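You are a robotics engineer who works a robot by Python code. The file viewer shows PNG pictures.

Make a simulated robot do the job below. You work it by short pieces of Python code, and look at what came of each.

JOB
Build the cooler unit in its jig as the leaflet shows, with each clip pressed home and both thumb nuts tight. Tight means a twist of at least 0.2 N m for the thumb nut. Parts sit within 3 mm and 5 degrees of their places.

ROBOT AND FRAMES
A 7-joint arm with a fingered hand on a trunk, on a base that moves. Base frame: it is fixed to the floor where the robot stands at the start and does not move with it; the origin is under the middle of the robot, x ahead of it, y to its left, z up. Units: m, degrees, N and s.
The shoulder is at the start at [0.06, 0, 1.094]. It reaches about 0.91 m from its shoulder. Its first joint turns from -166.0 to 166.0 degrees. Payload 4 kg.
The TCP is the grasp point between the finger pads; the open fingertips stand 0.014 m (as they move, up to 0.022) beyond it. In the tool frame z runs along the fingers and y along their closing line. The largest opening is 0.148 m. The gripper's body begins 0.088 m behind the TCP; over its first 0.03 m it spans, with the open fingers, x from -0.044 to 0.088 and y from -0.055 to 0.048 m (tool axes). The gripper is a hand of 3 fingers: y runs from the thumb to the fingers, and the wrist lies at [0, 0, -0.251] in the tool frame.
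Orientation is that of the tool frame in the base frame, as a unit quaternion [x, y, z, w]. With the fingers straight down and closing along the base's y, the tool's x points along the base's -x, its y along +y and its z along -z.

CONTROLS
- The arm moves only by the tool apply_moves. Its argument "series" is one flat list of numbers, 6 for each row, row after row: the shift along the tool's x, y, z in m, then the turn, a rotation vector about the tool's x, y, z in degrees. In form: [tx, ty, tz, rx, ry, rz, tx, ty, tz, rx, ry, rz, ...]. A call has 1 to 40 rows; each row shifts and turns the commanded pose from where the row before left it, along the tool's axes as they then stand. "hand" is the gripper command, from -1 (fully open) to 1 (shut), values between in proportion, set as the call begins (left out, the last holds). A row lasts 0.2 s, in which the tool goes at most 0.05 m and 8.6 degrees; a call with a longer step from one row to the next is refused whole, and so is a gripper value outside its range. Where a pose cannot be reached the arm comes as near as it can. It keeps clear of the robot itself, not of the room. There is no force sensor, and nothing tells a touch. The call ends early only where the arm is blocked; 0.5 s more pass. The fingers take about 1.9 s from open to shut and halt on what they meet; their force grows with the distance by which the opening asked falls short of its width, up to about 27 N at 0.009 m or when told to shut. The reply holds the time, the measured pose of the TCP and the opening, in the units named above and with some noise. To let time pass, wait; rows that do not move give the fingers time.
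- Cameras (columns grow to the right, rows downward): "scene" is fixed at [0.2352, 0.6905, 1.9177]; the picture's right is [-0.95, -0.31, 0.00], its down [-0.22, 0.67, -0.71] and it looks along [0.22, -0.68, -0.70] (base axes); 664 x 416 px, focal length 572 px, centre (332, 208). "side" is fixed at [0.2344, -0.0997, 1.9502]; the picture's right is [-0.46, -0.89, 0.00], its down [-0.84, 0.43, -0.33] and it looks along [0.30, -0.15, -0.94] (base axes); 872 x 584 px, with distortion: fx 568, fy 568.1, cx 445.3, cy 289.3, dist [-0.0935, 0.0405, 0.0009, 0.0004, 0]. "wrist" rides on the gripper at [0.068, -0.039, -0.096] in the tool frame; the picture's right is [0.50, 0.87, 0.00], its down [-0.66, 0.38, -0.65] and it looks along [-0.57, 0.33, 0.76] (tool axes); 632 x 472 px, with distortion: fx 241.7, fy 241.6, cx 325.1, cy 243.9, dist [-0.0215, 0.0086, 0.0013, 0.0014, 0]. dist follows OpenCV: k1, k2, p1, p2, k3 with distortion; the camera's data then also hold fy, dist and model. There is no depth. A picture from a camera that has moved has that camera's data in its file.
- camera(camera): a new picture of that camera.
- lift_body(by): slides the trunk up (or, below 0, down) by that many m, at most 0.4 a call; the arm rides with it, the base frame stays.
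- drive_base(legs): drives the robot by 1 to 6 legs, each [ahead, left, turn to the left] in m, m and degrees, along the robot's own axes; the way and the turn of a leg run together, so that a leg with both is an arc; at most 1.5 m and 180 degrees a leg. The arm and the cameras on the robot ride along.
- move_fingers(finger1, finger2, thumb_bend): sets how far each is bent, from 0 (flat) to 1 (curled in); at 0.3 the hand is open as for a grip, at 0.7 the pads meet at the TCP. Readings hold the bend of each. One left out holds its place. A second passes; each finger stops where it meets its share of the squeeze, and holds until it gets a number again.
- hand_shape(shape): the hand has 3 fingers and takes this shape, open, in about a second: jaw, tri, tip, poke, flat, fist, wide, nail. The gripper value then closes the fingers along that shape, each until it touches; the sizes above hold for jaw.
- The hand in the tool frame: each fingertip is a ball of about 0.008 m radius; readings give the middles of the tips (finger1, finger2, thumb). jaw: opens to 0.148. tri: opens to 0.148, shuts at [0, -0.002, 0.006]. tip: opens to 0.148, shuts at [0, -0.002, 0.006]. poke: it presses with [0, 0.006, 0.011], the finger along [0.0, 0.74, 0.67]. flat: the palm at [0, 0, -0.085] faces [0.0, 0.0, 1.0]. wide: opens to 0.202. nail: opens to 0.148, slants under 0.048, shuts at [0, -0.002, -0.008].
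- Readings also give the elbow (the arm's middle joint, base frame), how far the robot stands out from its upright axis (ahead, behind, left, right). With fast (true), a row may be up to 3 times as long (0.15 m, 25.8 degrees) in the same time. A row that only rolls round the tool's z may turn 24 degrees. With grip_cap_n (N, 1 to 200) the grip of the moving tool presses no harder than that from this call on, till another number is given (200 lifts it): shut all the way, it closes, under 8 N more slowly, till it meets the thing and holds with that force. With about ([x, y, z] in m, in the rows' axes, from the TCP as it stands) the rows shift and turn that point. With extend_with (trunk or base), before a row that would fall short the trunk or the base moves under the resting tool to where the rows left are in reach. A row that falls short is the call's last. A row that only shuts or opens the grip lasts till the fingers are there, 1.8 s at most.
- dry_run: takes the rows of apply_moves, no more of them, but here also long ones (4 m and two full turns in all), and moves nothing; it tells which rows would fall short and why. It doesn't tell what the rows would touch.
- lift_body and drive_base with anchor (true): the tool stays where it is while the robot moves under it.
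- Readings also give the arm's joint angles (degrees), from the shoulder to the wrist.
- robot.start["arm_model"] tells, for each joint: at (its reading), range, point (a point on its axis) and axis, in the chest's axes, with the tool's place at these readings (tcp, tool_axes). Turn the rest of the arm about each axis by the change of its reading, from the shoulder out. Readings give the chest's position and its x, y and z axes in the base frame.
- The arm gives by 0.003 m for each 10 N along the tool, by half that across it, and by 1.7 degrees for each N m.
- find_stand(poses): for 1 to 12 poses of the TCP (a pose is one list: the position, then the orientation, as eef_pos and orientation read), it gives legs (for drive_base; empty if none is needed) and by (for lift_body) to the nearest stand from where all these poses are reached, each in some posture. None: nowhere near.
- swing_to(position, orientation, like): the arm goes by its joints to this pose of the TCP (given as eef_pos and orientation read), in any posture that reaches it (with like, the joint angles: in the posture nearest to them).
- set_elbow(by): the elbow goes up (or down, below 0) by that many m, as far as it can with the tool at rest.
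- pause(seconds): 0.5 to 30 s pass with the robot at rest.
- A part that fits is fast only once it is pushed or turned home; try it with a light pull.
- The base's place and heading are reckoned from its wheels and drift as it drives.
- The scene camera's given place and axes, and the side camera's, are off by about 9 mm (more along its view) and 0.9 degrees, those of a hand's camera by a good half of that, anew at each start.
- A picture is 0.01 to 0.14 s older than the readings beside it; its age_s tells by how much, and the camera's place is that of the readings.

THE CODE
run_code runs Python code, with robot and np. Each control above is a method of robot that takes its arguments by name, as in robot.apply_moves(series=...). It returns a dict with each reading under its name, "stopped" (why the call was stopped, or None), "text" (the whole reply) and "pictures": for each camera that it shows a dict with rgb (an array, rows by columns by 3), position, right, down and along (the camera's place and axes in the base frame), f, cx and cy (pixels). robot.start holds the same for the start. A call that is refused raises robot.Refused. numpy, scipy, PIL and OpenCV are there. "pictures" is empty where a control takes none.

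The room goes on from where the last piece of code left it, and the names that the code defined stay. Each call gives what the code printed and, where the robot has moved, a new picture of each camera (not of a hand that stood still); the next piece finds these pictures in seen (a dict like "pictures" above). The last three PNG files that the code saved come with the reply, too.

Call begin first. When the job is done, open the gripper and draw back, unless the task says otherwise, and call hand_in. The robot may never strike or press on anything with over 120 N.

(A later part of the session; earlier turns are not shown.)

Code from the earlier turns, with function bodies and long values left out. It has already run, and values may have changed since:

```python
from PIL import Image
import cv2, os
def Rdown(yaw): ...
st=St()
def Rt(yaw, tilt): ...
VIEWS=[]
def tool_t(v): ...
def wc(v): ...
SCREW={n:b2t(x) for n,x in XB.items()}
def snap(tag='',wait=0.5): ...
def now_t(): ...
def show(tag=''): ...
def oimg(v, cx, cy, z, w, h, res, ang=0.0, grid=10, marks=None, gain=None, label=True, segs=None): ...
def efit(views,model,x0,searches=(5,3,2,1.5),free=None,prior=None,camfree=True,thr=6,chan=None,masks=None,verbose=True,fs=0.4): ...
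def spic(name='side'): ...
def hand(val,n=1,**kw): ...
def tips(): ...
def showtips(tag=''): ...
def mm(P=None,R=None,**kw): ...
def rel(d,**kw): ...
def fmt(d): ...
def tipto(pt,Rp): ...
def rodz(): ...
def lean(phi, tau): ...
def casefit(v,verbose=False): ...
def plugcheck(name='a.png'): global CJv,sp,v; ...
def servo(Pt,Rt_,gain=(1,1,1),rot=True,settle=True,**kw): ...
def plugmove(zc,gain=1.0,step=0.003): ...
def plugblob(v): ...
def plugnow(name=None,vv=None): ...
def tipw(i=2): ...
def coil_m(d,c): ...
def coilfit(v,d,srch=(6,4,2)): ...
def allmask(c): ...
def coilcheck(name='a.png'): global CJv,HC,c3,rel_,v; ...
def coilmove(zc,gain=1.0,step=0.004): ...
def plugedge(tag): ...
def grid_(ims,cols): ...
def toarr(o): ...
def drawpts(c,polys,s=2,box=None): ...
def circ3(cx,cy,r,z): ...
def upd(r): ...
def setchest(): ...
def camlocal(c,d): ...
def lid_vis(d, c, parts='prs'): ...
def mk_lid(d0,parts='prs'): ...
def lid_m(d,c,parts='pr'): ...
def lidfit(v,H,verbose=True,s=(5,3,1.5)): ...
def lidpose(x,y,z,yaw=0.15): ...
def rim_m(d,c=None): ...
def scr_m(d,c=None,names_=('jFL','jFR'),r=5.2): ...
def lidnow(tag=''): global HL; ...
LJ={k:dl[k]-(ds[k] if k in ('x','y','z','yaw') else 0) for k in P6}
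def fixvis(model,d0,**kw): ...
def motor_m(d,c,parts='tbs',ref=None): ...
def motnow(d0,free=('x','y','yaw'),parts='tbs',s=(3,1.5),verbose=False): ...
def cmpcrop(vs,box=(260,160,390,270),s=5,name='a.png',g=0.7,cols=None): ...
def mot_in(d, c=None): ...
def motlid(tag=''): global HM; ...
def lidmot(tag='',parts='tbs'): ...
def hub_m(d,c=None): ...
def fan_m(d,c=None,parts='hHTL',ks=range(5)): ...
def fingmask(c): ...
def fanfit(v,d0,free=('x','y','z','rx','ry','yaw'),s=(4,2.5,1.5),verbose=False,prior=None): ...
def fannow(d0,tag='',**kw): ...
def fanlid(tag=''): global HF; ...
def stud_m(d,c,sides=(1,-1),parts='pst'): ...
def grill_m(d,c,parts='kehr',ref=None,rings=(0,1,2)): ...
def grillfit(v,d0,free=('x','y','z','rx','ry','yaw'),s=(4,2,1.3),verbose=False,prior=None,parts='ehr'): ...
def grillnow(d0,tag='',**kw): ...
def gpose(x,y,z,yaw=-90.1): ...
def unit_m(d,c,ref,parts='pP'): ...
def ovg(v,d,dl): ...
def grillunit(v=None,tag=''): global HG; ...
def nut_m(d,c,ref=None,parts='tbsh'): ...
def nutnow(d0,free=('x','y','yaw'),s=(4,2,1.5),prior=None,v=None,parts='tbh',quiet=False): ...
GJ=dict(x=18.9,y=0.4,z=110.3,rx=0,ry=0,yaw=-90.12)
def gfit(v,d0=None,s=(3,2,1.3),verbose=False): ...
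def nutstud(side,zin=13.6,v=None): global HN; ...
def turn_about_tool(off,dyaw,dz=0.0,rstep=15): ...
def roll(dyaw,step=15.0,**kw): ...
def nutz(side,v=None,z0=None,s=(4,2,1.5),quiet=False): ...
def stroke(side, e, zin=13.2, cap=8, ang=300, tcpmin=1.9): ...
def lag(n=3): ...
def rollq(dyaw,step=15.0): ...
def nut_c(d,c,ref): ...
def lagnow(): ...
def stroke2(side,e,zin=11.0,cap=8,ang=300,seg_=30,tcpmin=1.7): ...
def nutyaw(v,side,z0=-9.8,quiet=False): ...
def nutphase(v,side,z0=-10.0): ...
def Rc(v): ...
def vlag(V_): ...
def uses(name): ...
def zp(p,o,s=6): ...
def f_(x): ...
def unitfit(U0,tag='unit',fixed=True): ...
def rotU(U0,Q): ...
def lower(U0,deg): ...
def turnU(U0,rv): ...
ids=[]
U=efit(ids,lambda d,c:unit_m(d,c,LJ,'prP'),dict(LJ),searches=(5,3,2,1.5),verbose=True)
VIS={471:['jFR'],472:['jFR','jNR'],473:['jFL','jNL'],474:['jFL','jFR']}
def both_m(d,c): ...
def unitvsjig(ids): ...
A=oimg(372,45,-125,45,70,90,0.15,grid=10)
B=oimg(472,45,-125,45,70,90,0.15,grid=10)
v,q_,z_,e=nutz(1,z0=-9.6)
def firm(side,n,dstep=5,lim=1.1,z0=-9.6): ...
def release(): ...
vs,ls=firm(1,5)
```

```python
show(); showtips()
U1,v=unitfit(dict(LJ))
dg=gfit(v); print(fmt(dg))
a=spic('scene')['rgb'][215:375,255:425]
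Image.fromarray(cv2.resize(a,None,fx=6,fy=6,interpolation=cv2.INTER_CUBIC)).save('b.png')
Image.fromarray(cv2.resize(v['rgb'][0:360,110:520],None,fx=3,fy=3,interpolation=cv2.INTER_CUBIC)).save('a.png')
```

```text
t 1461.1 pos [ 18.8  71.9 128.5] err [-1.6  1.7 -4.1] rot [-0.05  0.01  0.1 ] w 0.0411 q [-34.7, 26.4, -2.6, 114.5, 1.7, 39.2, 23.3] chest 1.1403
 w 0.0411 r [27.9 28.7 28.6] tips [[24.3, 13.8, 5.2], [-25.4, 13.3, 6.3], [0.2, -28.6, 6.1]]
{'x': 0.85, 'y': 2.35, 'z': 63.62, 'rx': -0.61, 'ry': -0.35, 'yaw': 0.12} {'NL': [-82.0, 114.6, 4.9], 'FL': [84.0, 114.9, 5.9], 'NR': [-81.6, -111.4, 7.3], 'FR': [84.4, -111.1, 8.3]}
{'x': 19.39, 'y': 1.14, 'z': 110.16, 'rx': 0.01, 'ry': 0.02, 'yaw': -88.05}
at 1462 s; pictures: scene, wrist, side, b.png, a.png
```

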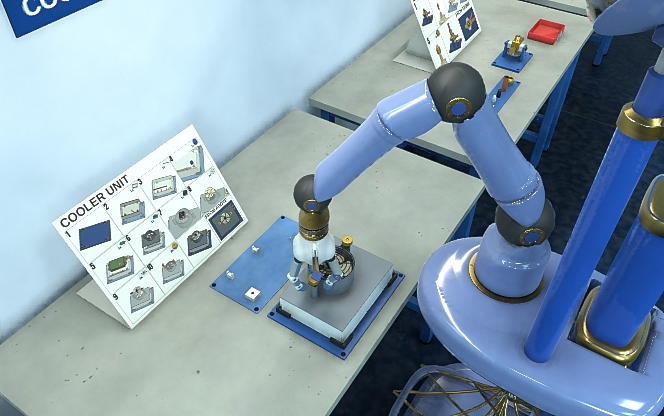

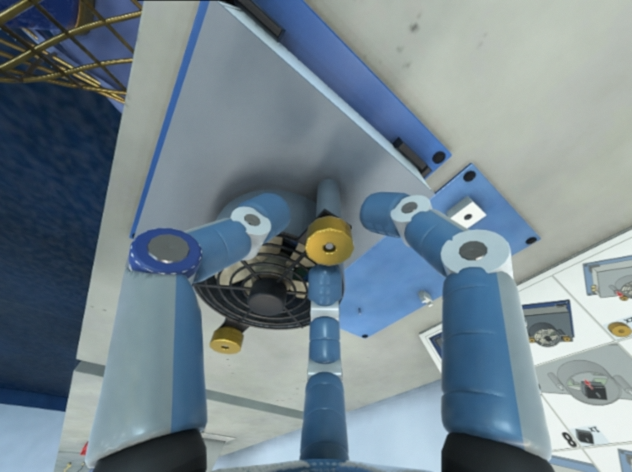

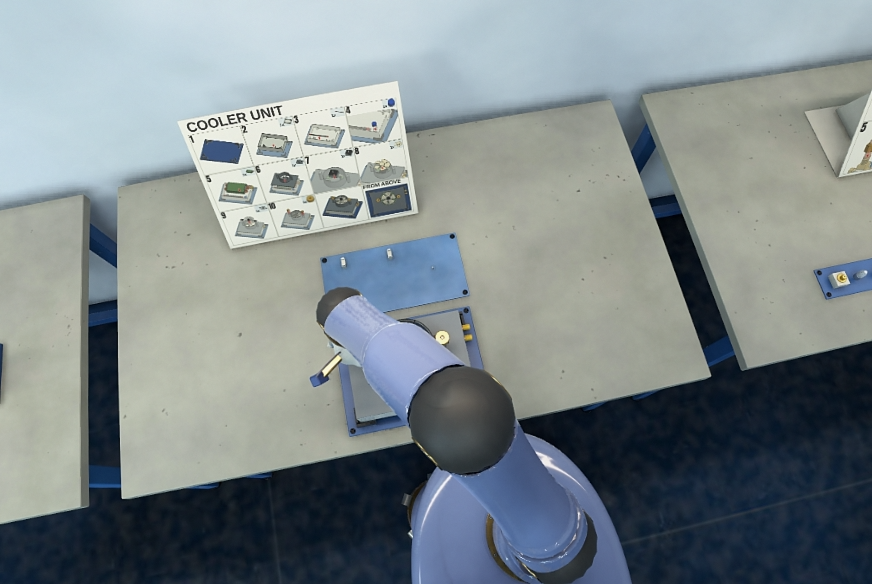

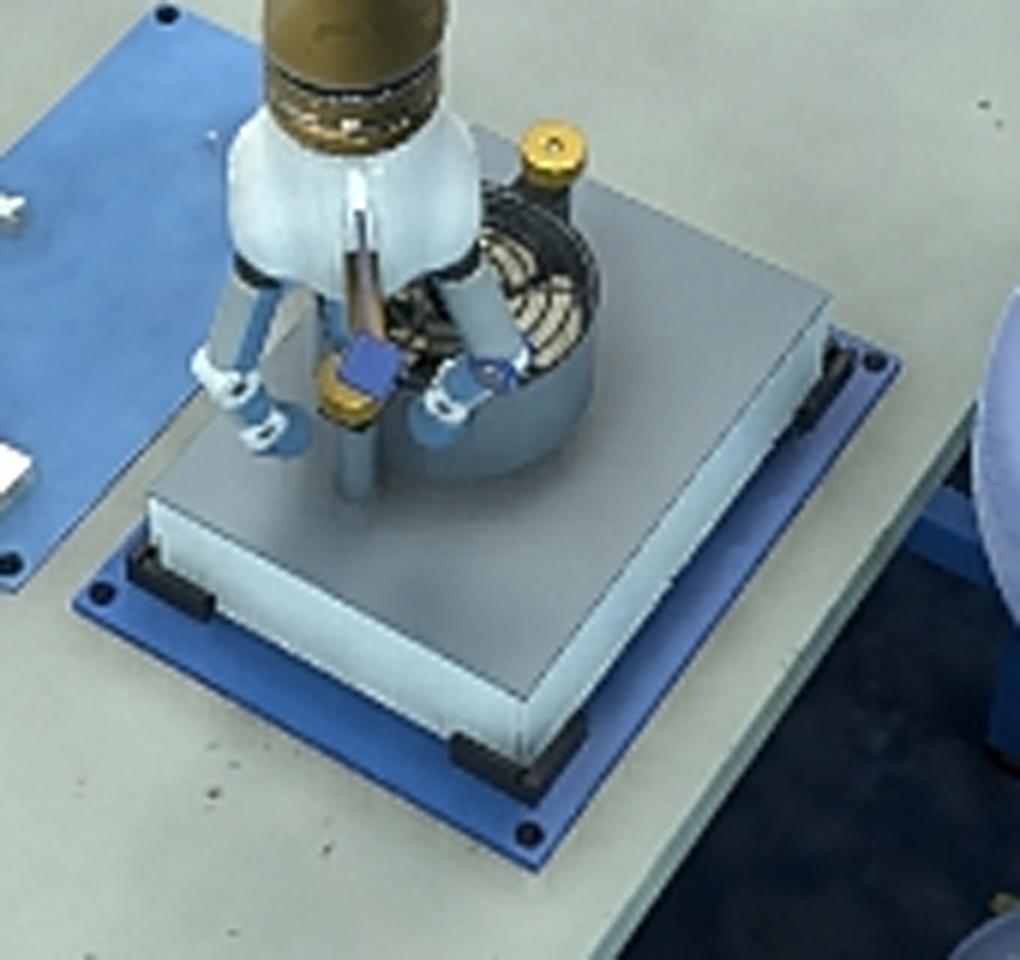

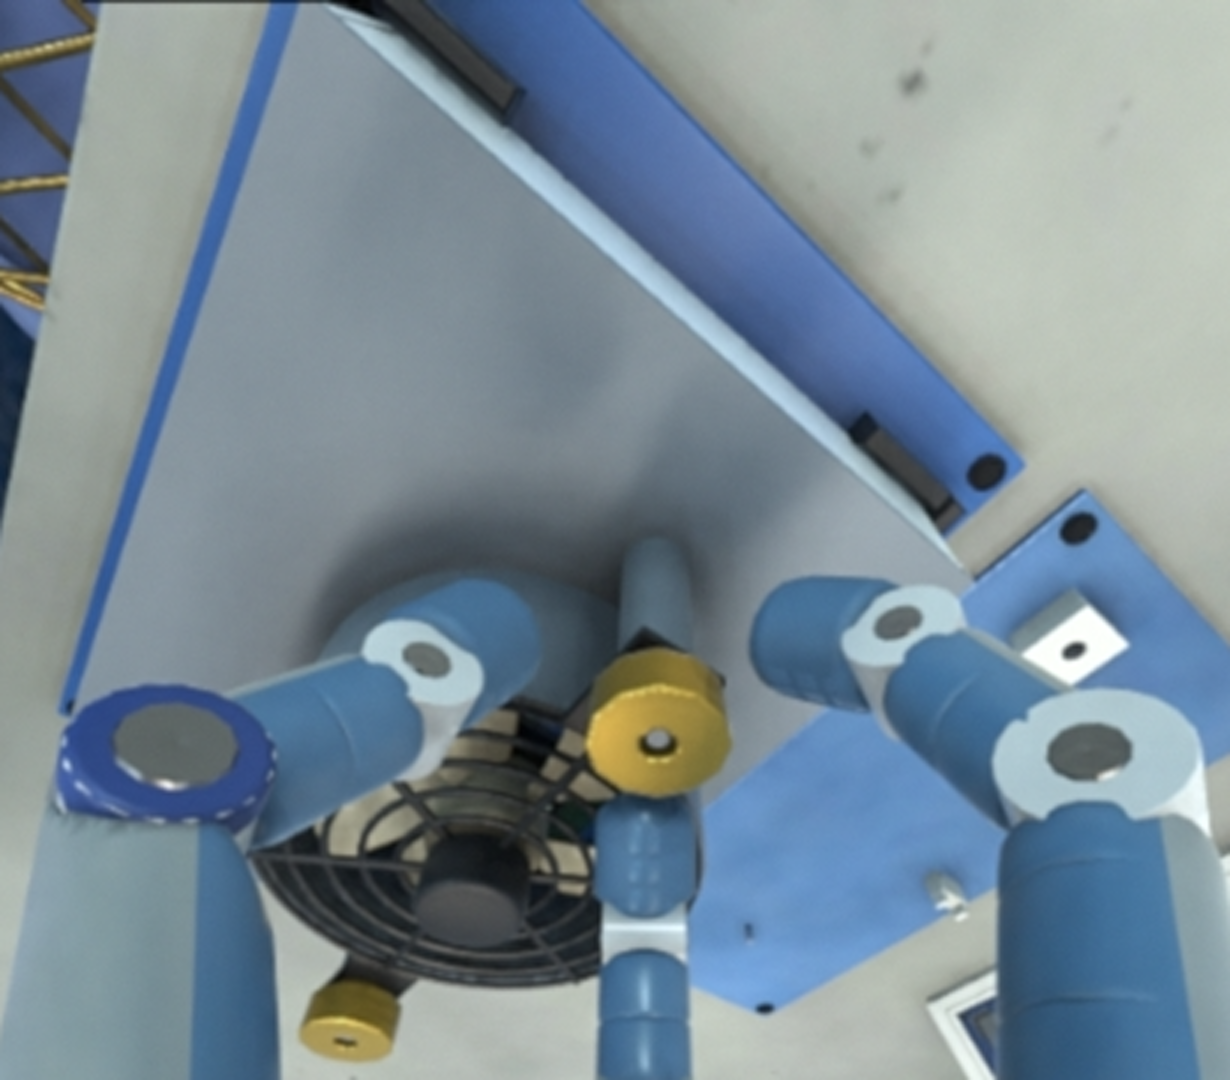

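```python
GJ.update(x=20.3,y=1.8,yaw=-90.0)
rel([0,0,3],step=0.002)
roll(25,12)
v,q_,z_,e=nutz(1,z0=-9.4); print(nutphase(v,1,z0=-9.4))
rel([-0.8*e[0],-0.8*e[1],127.4-now_t()[0][2]*1e3],step=0.002)
v,q_,z_,e=nutz(1,z0=-9.4); print(nutphase(v,1,z0=-9.4))
hand(1.0,n=2,grip_cap_n=8); showtips(); show()
v1=snap('light grip'); _=nutz(1,v=v1,z0=-9.4)
cmpcrop([v,v1],box=(270,180,380,290),s=6)
```

```text
t 1462.3 pos [ 19.5  72.  132. ] err [-0.9  1.9 -3.6] rot [-0.   -0.04  0.1 ] w 0.0411 q [-34.6, 26.0, -2.6, 114.3, 1.7, 39.7, 23.2] chest 1.1403
 t 1463.4 pos [ 18.8  72.3 131. ] err [-1.5  2.2 -4.6] rot [-0.05 -0.13  0.05] w 0.0411 q [-29.7, 26.0, 3.4, 114.5, -2.5, 39.5, 2.0] chest 1.1403
nut z vs stud tip -8.83 side -0.47 inhand [-1.28  2.41 14.95] tcp-stud [-2.96 -0.63  6.11] grill [21.6, 1.8, 109.2, -89.8]
(np.float64(8.5), np.float64(0.4975572215525877), np.float64(1.1885470767058695), np.float64(-57.56077642621406))
 t 1464.9 pos [ 22.1  72.7 127.9] err [-0.6  2.1 -4.2] rot [ 0.01 -0.15 -0.26] w 0.0411 q [-29.6, 26.7, 3.3, 114.0, -2.5, 39.2, 2.1] chest 1.1403
nut z vs stud tip -8.76 side -0.36 inhand [-0.68  0.09 11.54] tcp-stud [-0.62  0.21  2.77] grill [21.7, 1.4, 108.9, -89.9]
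(np.float64(7.5), np.float64(0.5138077039252481), np.float64(1.2926757029476317), np.float64(-57.70275567085085))
 w 0.0208 r [17.7 19.  18.5] tips [[14.7, 9.8, 5.9], [-16.9, 8.7, 5.8], [-0.5, -18.5, 5.5]]
 t 1466.7 pos [ 21.6  72.5 127.5] err [-1.2  1.9 -4.5] rot [-0.04 -0.09 -0.23] w 0.0208 q [-29.6, 26.7, 3.3, 114.1, -2.5, 39.2, 2.1] chest 1.1403
nut z vs stud tip -8.97 side -0.27 inhand [-0.73 -0.62 10.58] tcp-stud [0.   0.72 1.61] grill [21.2, 0.8, 109.4, -89.7]
at 1467 s; pictures: scene, wrist, side, a.png
```

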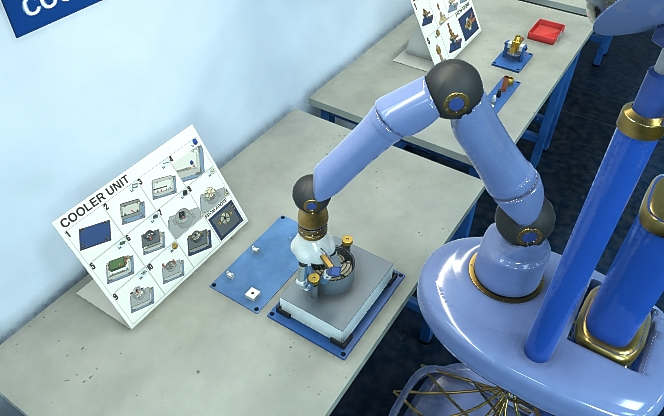

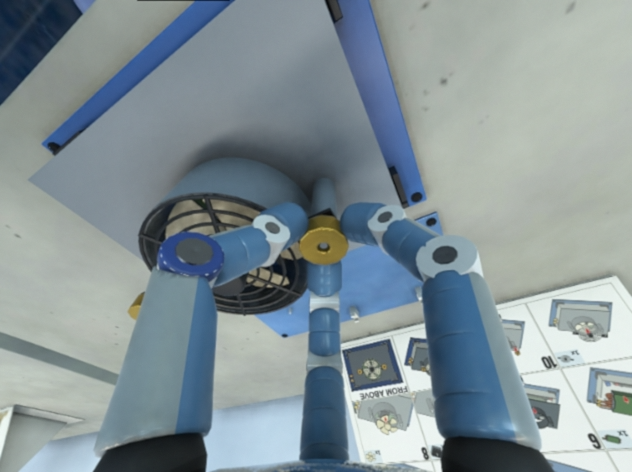

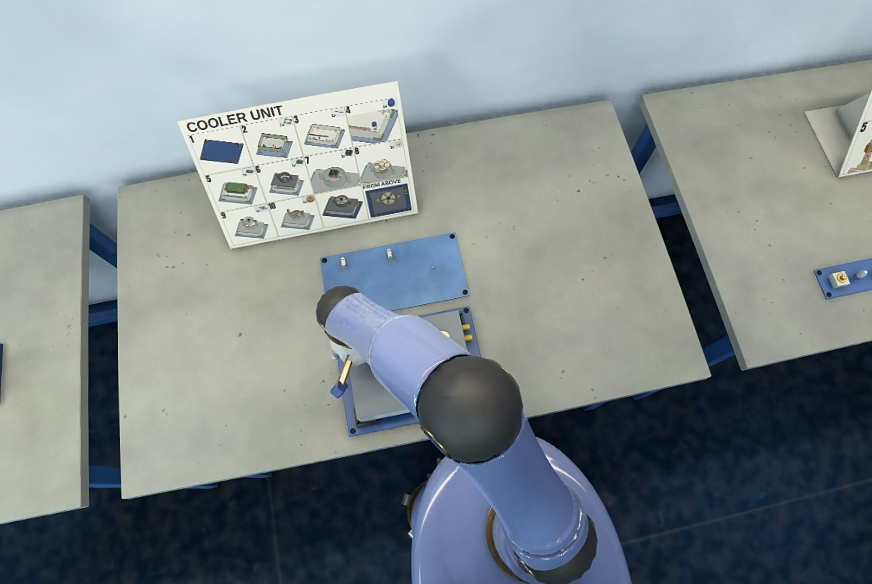

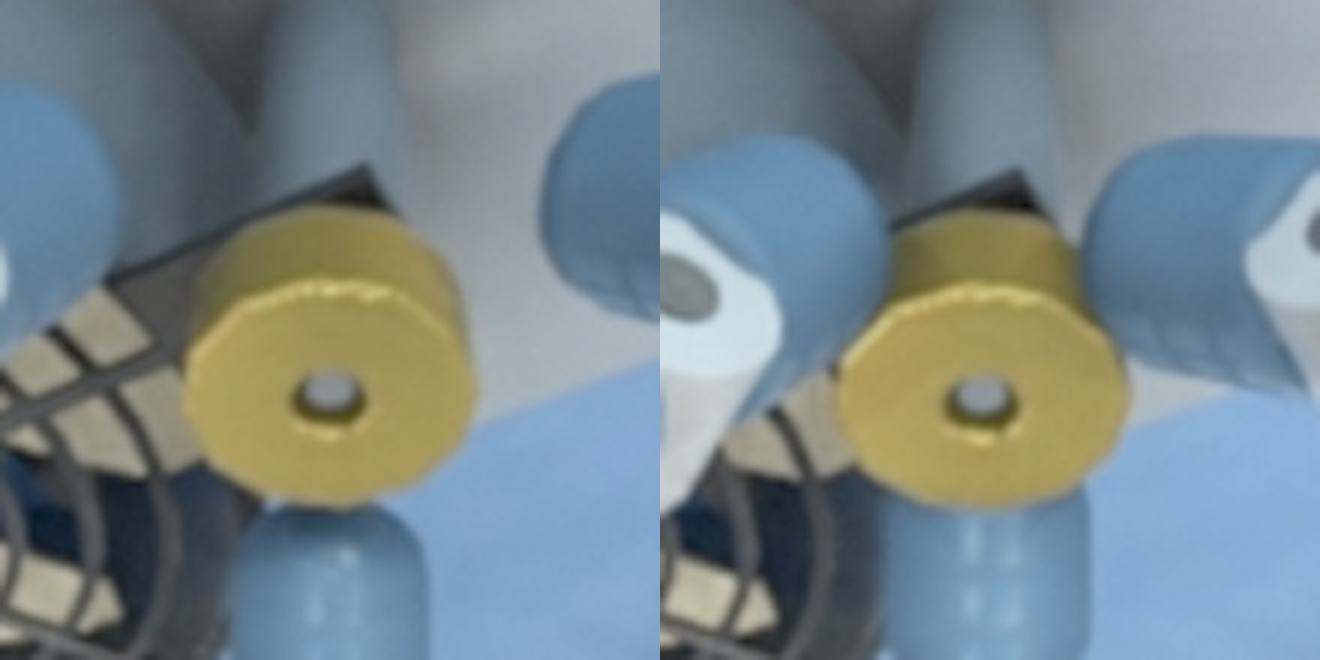

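```python
hand(0.45,n=4); showtips()
rel([0,0,1.5]); roll(20.5,10)
v,q_,z_,e=nutz(1,z0=-9.2); print(nutphase(v,1,z0=-9.2))
rel([-0.7*e[0],-0.7*e[1],127.6-now_t()[0][2]*1e3],step=0.002)
def firm2(side,n,dstep=2.5,lim=1.05,z0=-9.4,maxin=27.5):
    hand(1.0,n=2,grip_cap_n=8); showtips('light'); hand(1.0,n=4,grip_cap_n=200)
    vs=[snap('tight grip')]; ph,b0,b1,psi=nutphase(vs[0],side,z0); print('start psi %.1f nut %.1f inhand %.1f lag %.2f'%(psi,ph,(ph-psi)%30,vlag(vs[0]))); showtips()
    ls=[]
    for k in range(n):
        rollq(-dstep,1.25); v=snap('tighten'); vs.append(v)
        ph,b0,b1,psi=nutphase(v,side,z0); l,az=lagnow(); ls.append(l); T=tips(); r_=np.hypot(T[:,0],T[:,1]); ih=(ph-psi-5)%30+5
        print('psi %.1f nut %.1f inhand %.1f q %.2f/%.2f lag %.2f'%(psi,ph,ih,b0,b1,l),az.round(0),r_.round(1),T[:,2].round(1),'z %.1f'%(now_t()[0][2]*1e3))
        if np.mean(ls[-3:])>lim or az[0]<20 or r_.min()<15.3 or r_.max()>19.3 or T[:,2].min()<3.6 or ih>maxin: print('stop'); break
    return vs,ls
def release():
    T=tips(); r_=np.hypot(T[:,0],T[:,1])
    if T[:,2].min()<1 or r_.min()<13:
        print('POPPED: left as is'); return False
    l,_=lagnow(); q7a=st.r['joint angles'][6]
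    hand(0.45,n=4); upd(robot.pause(seconds=0.5)); l0,_=lagnow(); T=tips(); r_=np.hypot(T[:,0],T[:,1])
    print('relaxed %.2f deg = %.2f N m, q7 %.1f'%(l-l0,(l-l0)/1.7,st.r['joint angles'][6]-q7a),'r',r_.round(1))
    return r_.min()>26
vs,ls=firm2(1,14)
ok=release()
if ok: v=snap('released'); print(nutphase(v,1,-9.2)); vs.append(v)
cmpcrop(vs[::2] if len(vs)>8 else vs,box=(280,190,370,280),s=4,cols=4)
```

```text
w 0.039 r [26.2 28.  27.7] tips [[22.8, 13.0, 6.6], [-24.3, 14.0, 6.4], [0.4, -27.7, 6.2]]
 t 1469.5 pos [ 21.5  72.9 128.6] err [-1.3  2.3 -5. ] rot [-0.04 -0.1  -0.23] w 0.039 q [-29.6, 26.6, 3.3, 114.0, -2.5, 39.4, 2.1] chest 1.1403
 t 1470.5 pos [ 21.5  73.9 129.1] err [-1.2  3.3 -4.5] rot [-0.27  0.2   0.16] w 0.039 q [-25.5, 27.0, 8.4, 113.5, -6.1, 40.2, -15.6] chest 1.1403
nut z vs stud tip -9.17 side -0.49 inhand [-0.39 -1.27 12.41] tcp-stud [0.44 0.84 3.23] grill [21.2, 1.2, 110.1, -89.6]
(np.float64(6.5), np.float64(0.3187309833592526), np.float64(1.1854027656728987), np.float64(-36.93141552242476))
 t 1471.4 pos [ 21.   72.5 128. ] err [-1.5  2.4 -4.2] rot [-0.32  0.25 -0.  ] w 0.039 q [-25.5, 27.1, 8.3, 113.7, -6.1, 40.0, -15.5] chest 1.1403
light w 0.0221 r [17.3 18.3 18.7] tips [[15.1, 8.5, 5.1], [-16.1, 8.8, 6.1], [-0.1, -18.7, 6.3]]
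start psi -36.9 nut 7.0 inhand 13.9 lag 0.13
 w 0.0221 r [16.1 18.3 17.5] tips [[14.1, 7.7, 5.9], [-16.1, 8.8, 6.1], [0.3, -17.5, 5.0]]
psi -39.3 nut 6.5 inhand 15.8 q 0.61/1.30 lag 0.22 [ 29. 150. -89.] [16.1 17.4 16.4] [5.9 4.8 5.1] z 126.9
psi -41.9 nut 6.5 inhand 18.4 q 0.68/1.51 lag 0.15 [ 23. 149. -89.] [16.7 16.7 18.1] [4.6 4.6 6.3] z 127.1
psi -44.1 nut 6.5 inhand 20.6 q 0.79/1.49 lag 0.39 [ 23. 145. -89.] [16.7 16.6 18.1] [4.6 4.9 6.3] z 127.7
psi -46.6 nut 5.5 inhand 22.1 q 0.70/1.43 lag 0.45 [ 23. 143. -89.] [16.7 16.9 18.1] [4.6 4.8 6.3] z 127.6
psi -48.8 nut 3.0 inhand 21.8 q 0.72/1.38 lag 0.74 [ 23. 147. -89.] [16.7 17.6 18.1] [4.6 5.2 6.3] z 127.8
psi -51.3 nut 0.5 inhand 21.8 q 0.69/1.48 lag 0.73 [ 32. 152. -89.] [16.9 17.7 18.1] [5.5 6.1 6.3] z 127.2
psi -53.8 nut 27.0 inhand 20.8 q 0.67/1.28 lag 0.72 [ 32. 152. -89.] [16.9 17.7 18.1] [5.5 6.1 6.3] z 127.4
psi -56.2 nut 24.0 inhand 20.2 q 0.56/1.19 lag 0.80 [ 32. 152. -89.] [16.9 17.7 18.1] [5.5 6.1 6.3] z 127.3
psi -58.7 nut 22.0 inhand 20.7 q 0.65/1.32 lag 0.83 [ 32. 152. -89.] [16.9 17.7 18.1] [5.5 6.1 6.3] z 127.6
psi -61.1 nut 20.5 inhand 21.6 q 0.64/1.33 lag 0.86 [ 32. 152. -89.] [16.9 17.7 18.1] [5.5 6.1 6.3] z 127.4
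psi -63.6 nut 16.5 inhand 20.1 q 0.74/1.40 lag 0.94 [ 32. 152. -89.] [16.9 17.7 18.1] [5.5 6.1 6.3] z 126.9
psi -66.2 nut 16.0 inhand 22.2 q 0.70/1.33 lag 0.85 [ 32. 152. -89.] [16.9 17.7 18.1] [5.5 6.1 6.3] z 127.1
psi -68.8 nut 17.0 inhand 25.8 q 0.72/1.33 lag 0.74 [ 32. 152. -89.] [16.9 17.7 18.1] [5.5 6.1 6.3] z 127.4
psi -71.5 nut 14.0 inhand 25.5 q 0.61/1.32 lag 0.53 [ 36. 152. -89.] [15.5 18.9 18.1] [4.6 5.8 6.3] z 127.9
relaxed 0.49 deg = 0.29 N m, q7 0.2 r [27.7 28.3 28.1]
(np.float64(15.5), np.float64(0.5444428687163572), np.float64(1.3159988543787338), np.float64(-71.96814322263619))
at 1495 s; pictures: scene, wrist, side, a.png
```

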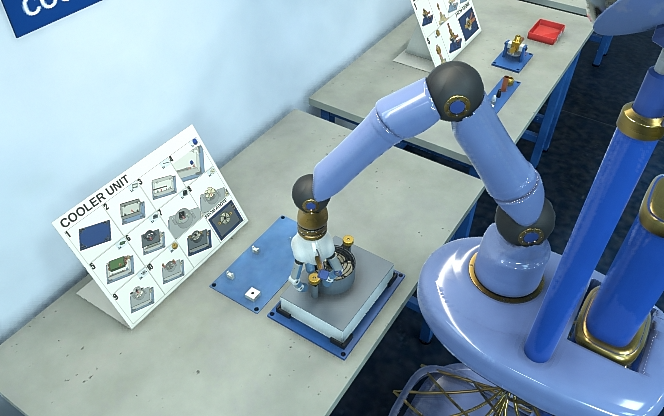

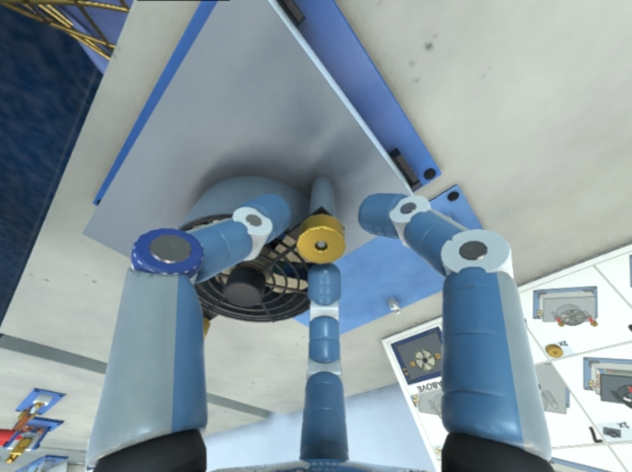

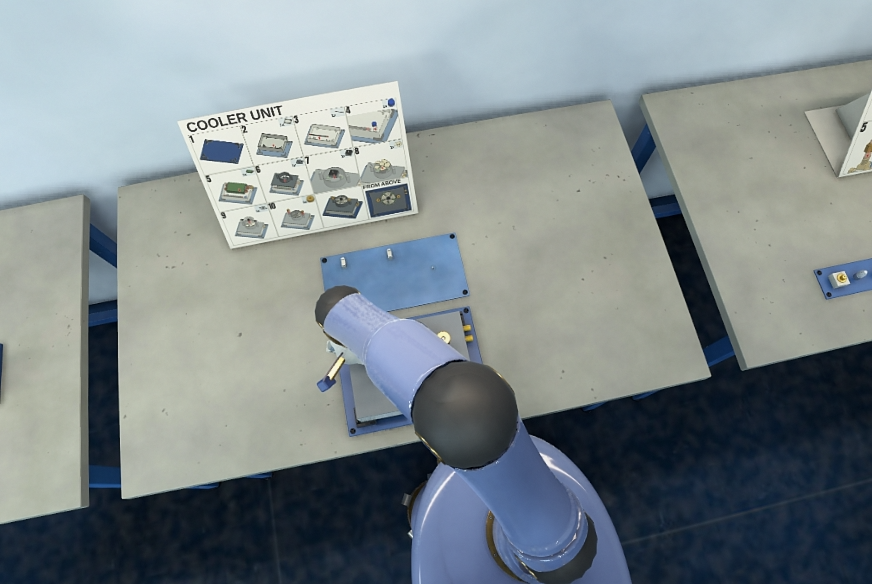

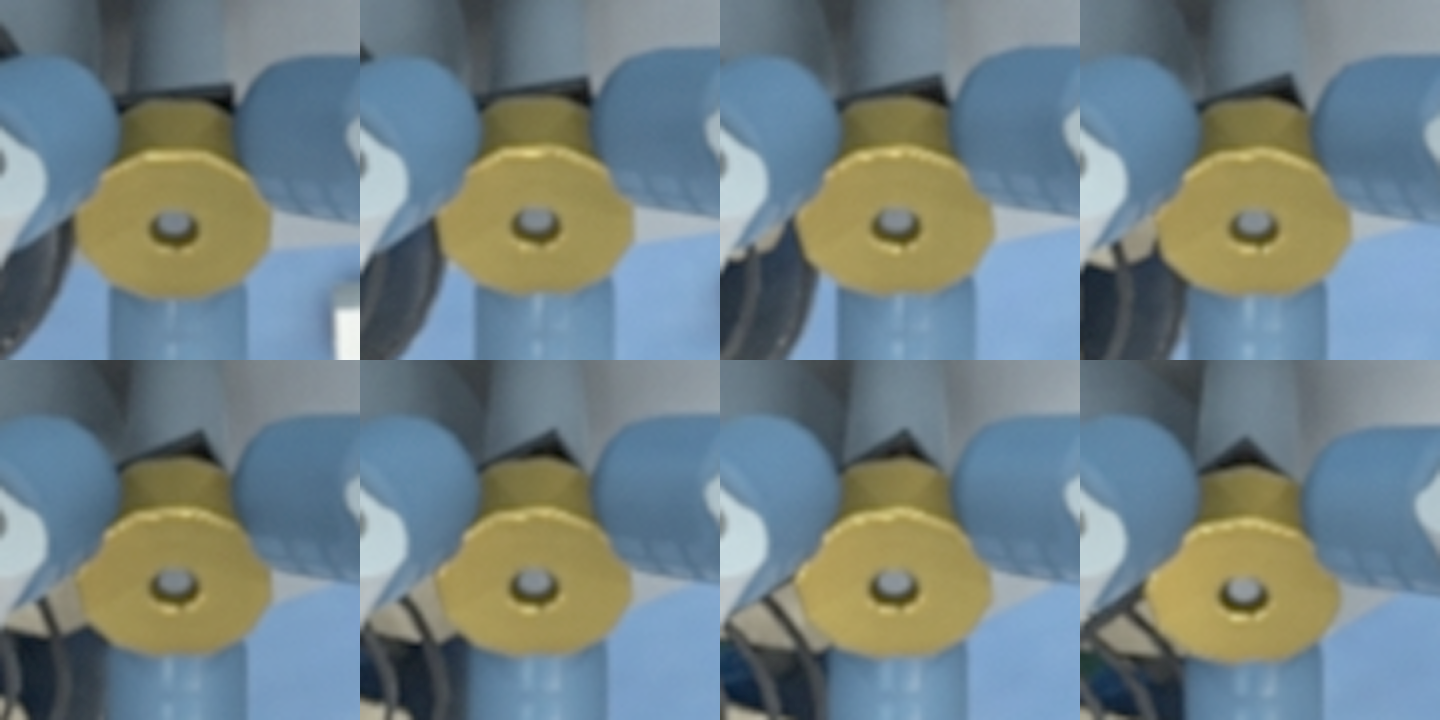

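```python
rel([0,0,8],step=0.003); showtips()
rel([0,0,12],step=0.004); showtips()
rel([0,0,50]); hand(-1.0,n=5,grip_cap_n=200)
def survey():
    ids=[]
    mm([10,60,205],Rdown(-120)); ids.append(snap('chk')['id']); VIS[ids[-1]]=['jFL','jNL']
    mm([60,0,205],Rdown(-200)); ids.append(snap('chk')['id']); VIS[ids[-1]]=['jFL','jFR']
    mm([40,-30,215],Rdown(-115))
    mm([30,-60,215],Rdown(-30)); ids.append(snap('chk')['id']); VIS[ids[-1]]=['jFR']
    mm([20,-90,200],Rdown(60)); ids.append(snap('chk')['id']); VIS[ids[-1]]=['jFR','jNR']
    return ids
ids2=survey()
U=dict(U); U.update(x=0.5,y=1.5)
d=unitvsjig(ids2)
for i_ in ids2[2:]: print('right nut',nutphase(VIEWS[i_],-1,z0=-10.3))
Image.fromarray(grid_([VIEWS[i]['rgb'] for i in ids2],2)).save('a.png')
```

```text
t 1495.7 pos [ 22.2  71.8 137. ] err [-0.2  1.8 -3.1] rot [-0.28 -0.15  0.03] w 0.0402 q [-32.3, 25.6, 0.1, 113.7, -0.6, 40.7, 14.7] chest 1.1403
 w 0.0402 r [27.7 28.3 28.1] tips [[24.3, 13.3, 5.5], [-24.9, 13.4, 5.9], [0.4, -28.1, 5.9]]
 t 1496.6 pos [ 21.1  71.9 149.2] err [-1.3  1.9 -3. ] rot [-0.23 -0.21  0.09] w 0.0402 q [-32.3, 24.1, 0.2, 113.4, -0.6, 42.4, 14.7] chest 1.1403
 w 0.0402 r [27.7 28.3 28.1] tips [[24.3, 13.3, 5.5], [-24.9, 13.4, 5.9], [0.4, -28.1, 5.9]]
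 t 1497.6 pos [ 23.1  71.9 198. ] err [ 0.6  1.9 -4.1] rot [-0.29 -0.15  0.05] w 0.0402 q [-32.1, 19.3, 0.3, 110.3, -0.6, 50.4, 14.6] chest 1.1403
 t 1502.2 pos [  9.2  61.5 201.5] err [-0.8  1.5 -3.5] rot [-0.15  0.11 -0.  ] w 0.1473 q [-38.8, 16.8, -7.8, 113.6, 2.8, 50.0, 59.4] chest 1.1403
 t 1505.8 pos [ 57.9   1.7 202.7] err [-2.1  1.7 -2.3] rot [-0.02  0.21  0.1 ] w 0.1473 q [-43.3, 20.9, -26.3, 109.6, 11.6, 52.3, 121.1] chest 1.1403
 t 1509.7 pos [ 38.7 -28.2 212.6] err [-1.3  1.8 -2.4] rot [ 0.05 -0.    0.29] w 0.1473 q [-29.0, 14.1, -12.1, 115.3, 3.8, 51.0, 39.4] chest 1.1403
 t 1513.1 pos [ 27.6 -56.8 212.9] err [-2.4  3.2 -2.1] rot [-0.01 -0.08  0.33] w 0.1473 q [-15.5, 11.0, -1.0, 119.2, 0.2, 49.7, -46.1] chest 1.1403
 t 1517.0 pos [ 17.2 -87.2 198.1] err [-2.8  2.8 -1.9] rot [-0.32  0.06  0.06] w 0.1473 q [-1.9, 10.5, 9.2, 123.3, -2.7, 46.4, -137.4] chest 1.1403
{'x': (-0.08, 0.3), 'y': (1.08, 0.29), 'z': (63.62, 0.27), 'rx': (-0.09, 0.06), 'ry': (0.31, 0.07), 'yaw': (-0.49, 0.05), 'jx': (-0.37, 0.32), 'jy': (0.75, 0.32), 'jz': (0.67, 0.34), 'jyaw': (0.0, 0.05)} [(505, 217, 0.31), (506, 229, 0.3), (507, 161, 0.22), (508, 209, 0.27)]
unit rel jig 0.29 0.34 62.95 -0.49
right nut (np.float64(5.5), np.float64(0.29910291916494924), np.float64(1.0785668828361044), np.float64(-29.740417780664124))
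right nut (np.float64(6.0), np.float64(0.5047884968042683), np.float64(1.2497583574255031), np.float64(60.06461238576043))
at 1517 s; pictures: scene, wrist, side, a.png
```

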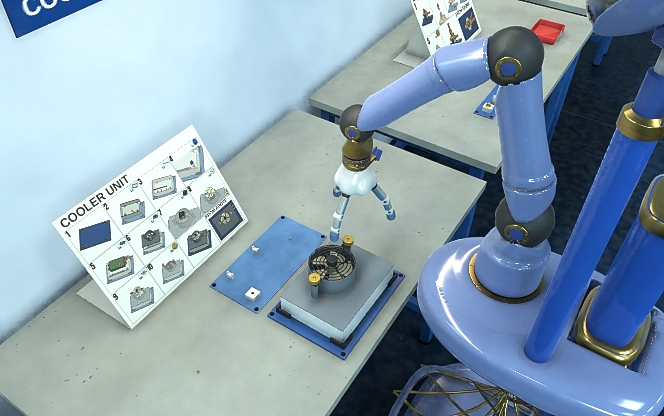

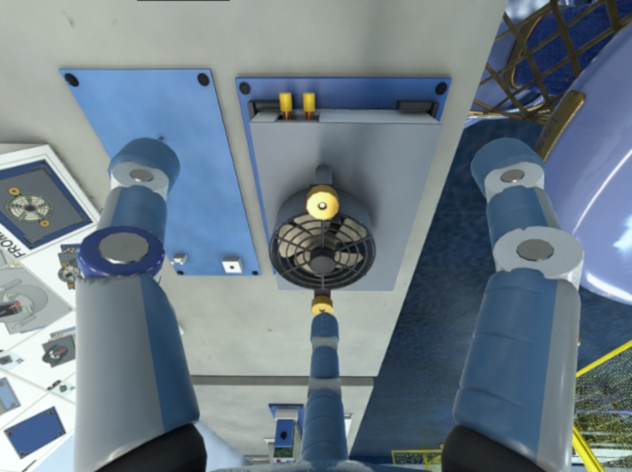

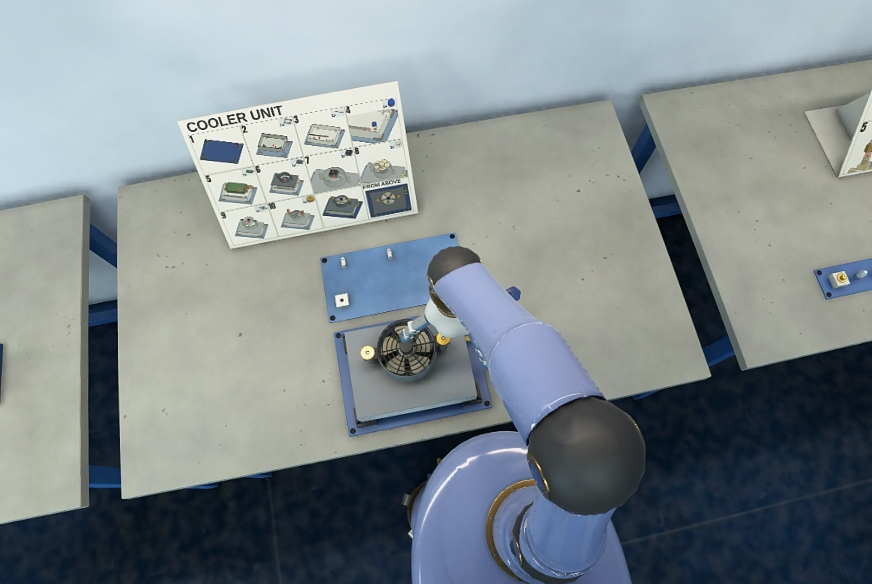

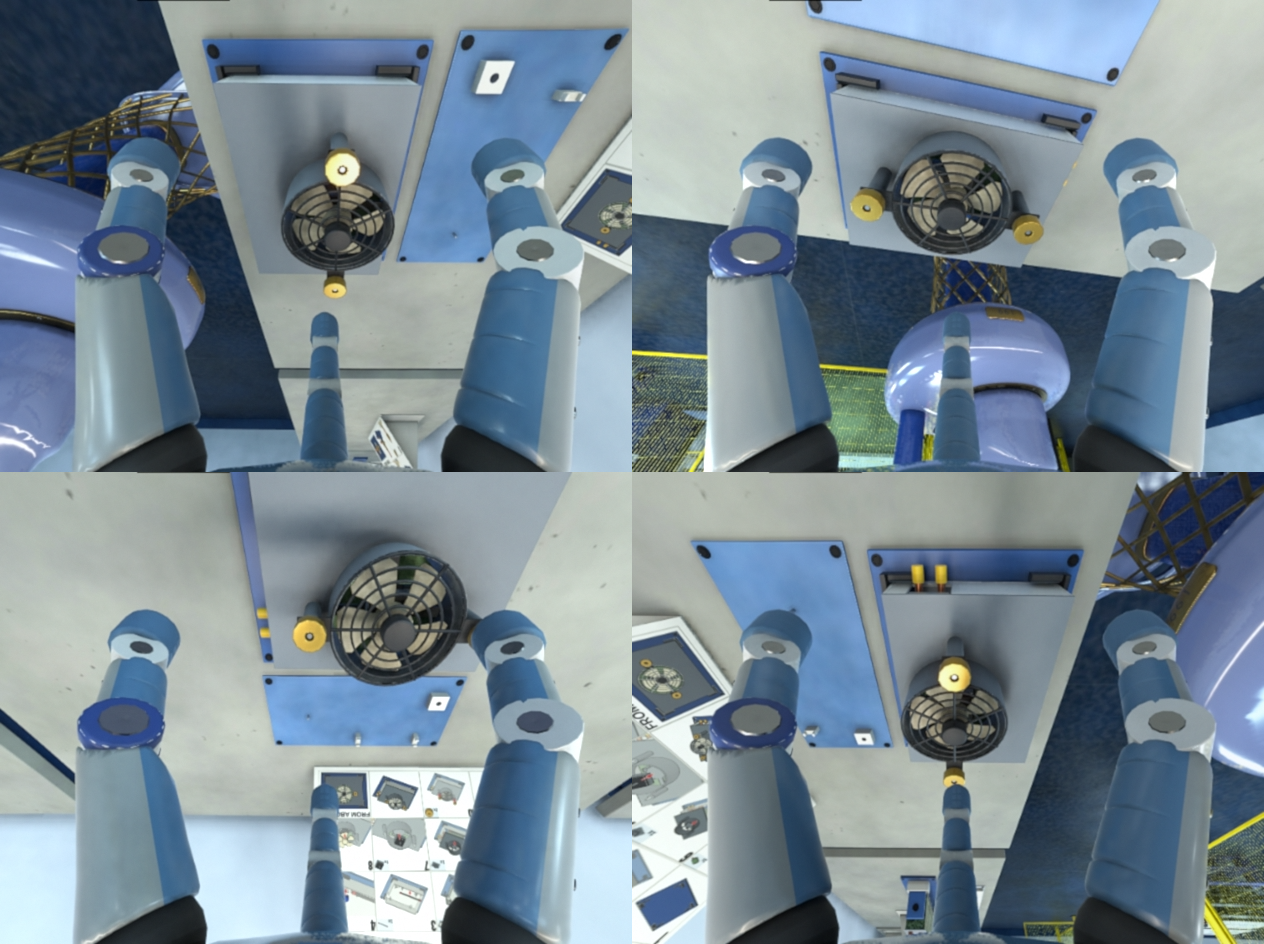

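```python
GJ.update(x=19.3,y=0.6,yaw=-90.3)
mm([19.5,-71,190],Rdown(20.5)); hand(0.45,n=6); showtips()
mm([19.5,-71,146],Rdown(20.5),step=0.01)
v,q_,z_,e=nutz(-1,z0=-10.2); print(nutphase(v,-1,z0=-10.2))
rel([-0.8*e[0],-0.8*e[1],133-now_t()[0][2]*1e3],step=0.004)
v,q_,z_,e=nutz(-1,z0=-10.2)
rel([-0.6*e[0],-0.6*e[1],127.5-now_t()[0][2]*1e3],step=0.002)
v,q_,z_,e=nutz(-1,z0=-10.2); print(nutphase(v,-1,z0=-10.2))
if np.hypot(e[0],e[1])<1.3:
    vs,ls=firm2(-1,7,lim=0.85,z0=-10.2,maxin=25.0)
    ok=release()
    if ok: v=snap('released'); print(nutphase(v,-1,-10.2)); vs.append(v)
    cmpcrop(vs,box=(280,190,370,280),s=4,cols=4)
```

```text
t 1519.2 pos [ 16.5 -68.1 187.8] err [-3.   2.9 -2.2] rot [-0.27 -0.09 -0.02] w 0.1473 q [-8.5, 11.9, 5.4, 123.5, -2.0, 44.6, -95.4] chest 1.1403
 w 0.0415 r [28.2 29.  27.3] tips [[24.8, 13.4, 4.8], [-25.3, 14.1, 6.2], [-0.3, -27.3, 5.3]]
 t 1524.0 pos [ 17.4 -68.  144.8] err [-2.1  3.  -1.2] rot [-0.25 -0.06  0.1 ] w 0.0415 q [-11.2, 17.3, 2.4, 125.7, -1.6, 37.0, -96.0] chest 1.1403
nut z vs stud tip -10.55 side 0.05 inhand [-3.28 -0.46 29.78] tcp-stud [-3.31 -0.55 19.22] grill [20.5, 1.3, 109.2, -90.2]
(np.float64(5.5), np.float64(0.4069752520432575), np.float64(1.343103677829214), np.float64(20.609017503311193))
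 t 1525.5 pos [ 19.2 -67.6 132. ] err [-2.9  2.9 -2.3] rot [-0.25 -0.05  0.08] w 0.0415 q [-11.2, 19.3, 2.4, 125.7, -1.8, 35.0, -95.8] chest 1.1403
nut z vs stud tip -10.43 side 0.05 inhand [-1.42  0.08 17.42] tcp-stud [-1.37 -0.46  6.99] grill [20.1, 1.4, 109.2, -90.2]
 t 1526.8 pos [ 20.5 -67.5 128.4] err [-2.4  2.8 -1.1] rot [-0.26 -0.06  0.14] w 0.0414 q [-11.2, 19.9, 2.4, 125.7, -1.9, 34.4, -95.8] chest 1.1404
nut z vs stud tip -10.22 side 0.07 inhand [-0.18  0.09 13.28] tcp-stud [-0.21 -0.05  3.07] grill [20.6, 1.5, 109.2, -90.1]
(np.float64(7.5), np.float64(0.4585910524231949), np.float64(1.2795679582409119), np.float64(20.638772398290712))
light w 0.022 r [17.8 17.2 18.4] tips [[15.5, 8.7, 5.8], [-15.6, 7.3, 5.0], [-0.8, -18.4, 6.4]]
start psi 20.7 nut 7.0 inhand 16.3 lag 0.14
 w 0.0225 r [18.3 16.1 18.4] tips [[16.0, 8.8, 4.7], [-14.1, 7.8, 6.0], [0.7, -18.4, 4.8]]
psi 18.4 nut 7.5 inhand 19.1 q 0.47/1.30 lag 0.39 [ 27. 143. -88.] [18.  15.8 18.4] [5.4 4.9 4.8] z 127.9
psi 16.0 nut 7.0 inhand 21.0 q 0.48/1.30 lag 0.48 [ 27. 143. -88.] [18.  15.8 18.4] [5.4 4.9 4.8] z 127.7
psi 13.6 nut 7.0 inhand 23.4 q 0.43/1.29 lag 0.63 [ 29. 148. -88.] [18.6 15.5 18.4] [4.6 4.3 4.8] z 127.4
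psi 11.5 nut 6.5 inhand 25.0 q 0.57/1.29 lag 0.99 [ 25. 145. -88.] [19.1 15.7 18.4] [4.7 5.4 4.8] z 127.6
stop
relaxed 0.60 deg = 0.35 N m, q7 0.4 r [28.6 27.7 27.4]
(np.float64(8.0), np.float64(0.5449893796331877), np.float64(1.433206522518124), np.float64(10.904831665034237))
at 1539 s; pictures: scene, wrist, side, a.png
```

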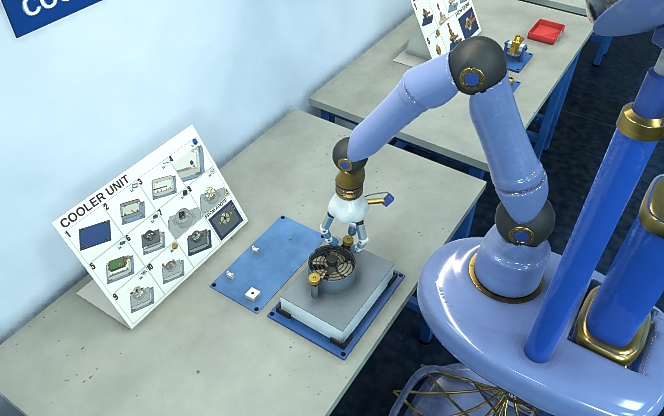

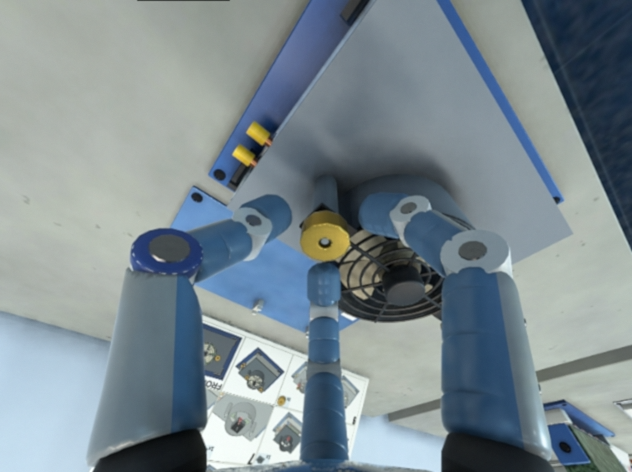

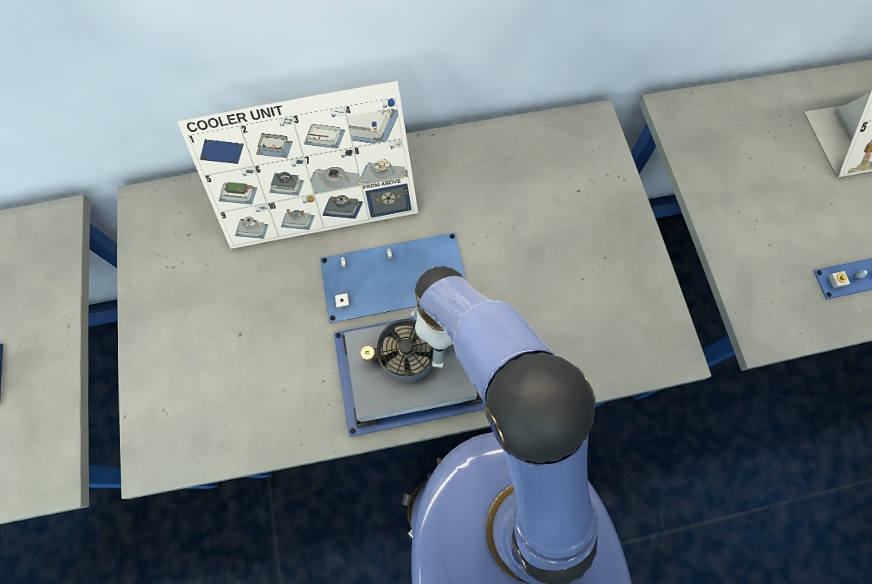

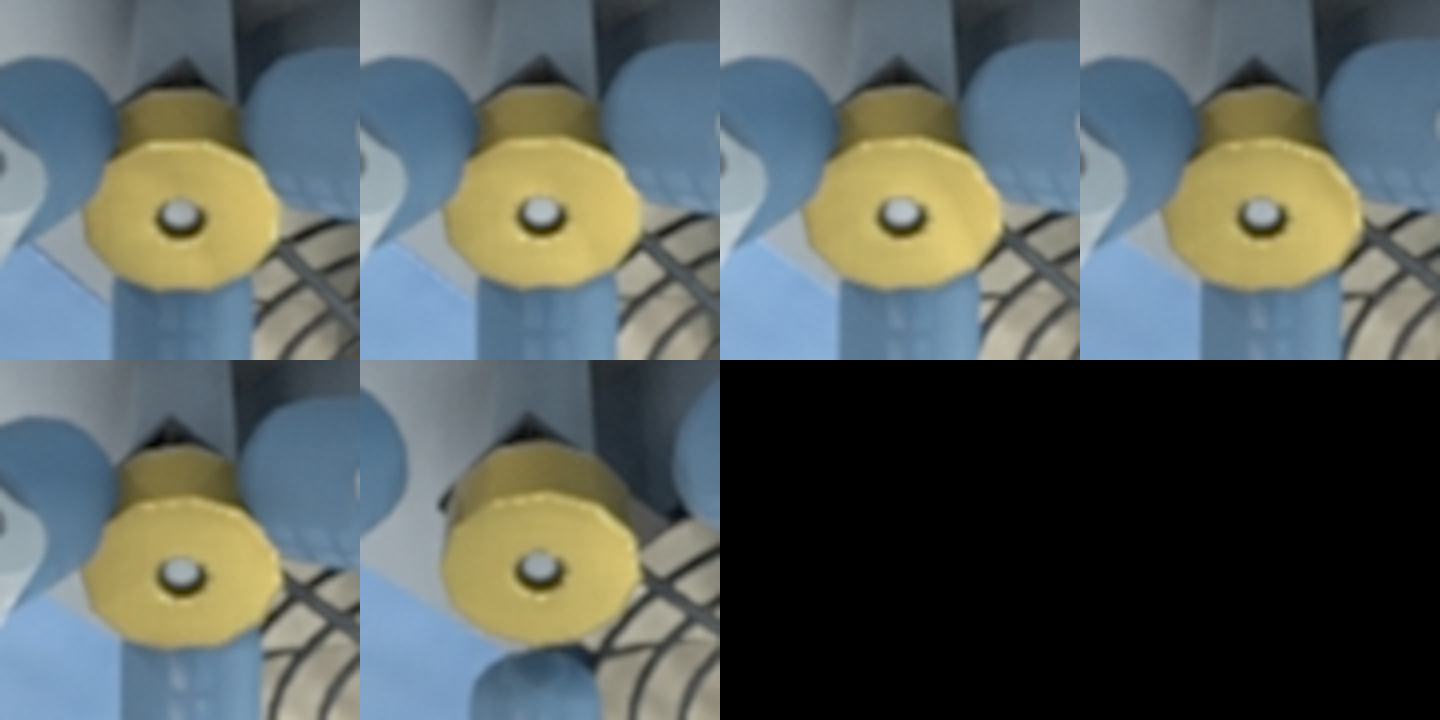

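```python
rel([0,0,8],step=0.003); showtips()
rel([0,0,12],step=0.004); showtips()
rel([0,0,60]); hand(-1.0,n=5,grip_cap_n=200)
mm([50,-40,215],Rdown(-60)); mm([70,-10,215],Rdown(-140)); mm([80,0,215],Rdown(-210))
mm([85,0,200],Rt(-210,35))
mm([85,0,135],Rt(-210,35),step=0.012); print([tipw(i) for i in range(3)])
vf=snap('far low'); print(wc(vf)['position']*1e3)
im=vf['rgb'][::-1,::-1]
Image.fromarray((((cv2.resize(im[190:400,150:470],None,fx=5,fy=5,interpolation=cv2.INTER_CUBIC)/255.)**0.75)*255).astype(np.uint8)).save('a.png')
```

```text
t 1539.5 pos [ 21.4 -67.3 137.4] err [-1.6  3.  -0.1] rot [-0.23  0.04  0.38] w 0.0409 q [-12.8, 18.8, 0.5, 125.1, -0.6, 36.1, -87.3] chest 1.1403
 w 0.0409 r [28.6 27.7 27.4] tips [[24.7, 14.4, 5.8], [-23.7, 14.3, 5.9], [-0.5, -27.4, 6.0]]
 t 1540.5 pos [ 20.9 -68.3 149.1] err [-2.1  2.  -0.4] rot [-0.24  0.11  0.37] w 0.041 q [-12.6, 17.2, 0.6, 124.7, -0.6, 38.2, -87.4] chest 1.1403
 w 0.041 r [28.6 27.7 27.4] tips [[24.7, 14.4, 5.8], [-23.7, 14.3, 5.9], [-0.5, -27.4, 6.0]]
 t 1541.3 pos [ 19.9 -68.2 209.2] err [-3.   2.1 -0.2] rot [-0.23  0.01  0.42] w 0.041 q [-12.3, 10.0, 1.0, 121.3, -0.5, 48.7, -87.5] chest 1.1403
 t 1546.4 pos [ 47.5 -37.  213.6] err [-2.5  3.  -1.4] rot [-0.2   0.39  0.19] w 0.1482 q [-22.2, 14.9, -6.3, 113.7, 1.9, 51.9, -15.4] chest 1.1403
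 t 1549.7 pos [ 68.3  -7.1 214.1] err [-1.7  2.9 -0.9] rot [-0.18  0.34  0.5 ] w 0.1482 q [-36.6, 20.1, -20.2, 107.3, 8.3, 54.4, 62.0] chest 1.1404
 t 1552.4 pos [ 77.1   2.1 213.4] err [-2.9  2.1 -1.6] rot [-0.29  0.14  0.19] w 0.1482 q [-47.1, 23.9, -33.0, 104.7, 15.2, 56.1, 127.4] chest 1.1404
 t 1554.0 pos [ 82.8   2.4 200. ] err [-2.2  2.4 -0. ] rot [-0.18 -0.02  0.51] w 0.1482 q [-29.5, 50.5, -25.5, 68.8, 22.9, 100.2, 122.5] chest 1.1405
 t 1555.6 pos [ 82.2   2.8 133.8] err [-2.8  2.8 -1.2] rot [-0.11 -0.03  0.36] w 0.1482 q [-29.1, 55.9, -24.3, 71.0, 24.4, 92.9, 121.1] chest 1.1404
[array([112.8, -68.3, 105.3]), array([ 11.8,   2.8, 176. ]), array([111.5,  73.6, 105.6])]
[202.1418   3.569  162.5655]
at 1556 s; pictures: scene, wrist, side, a.png
```

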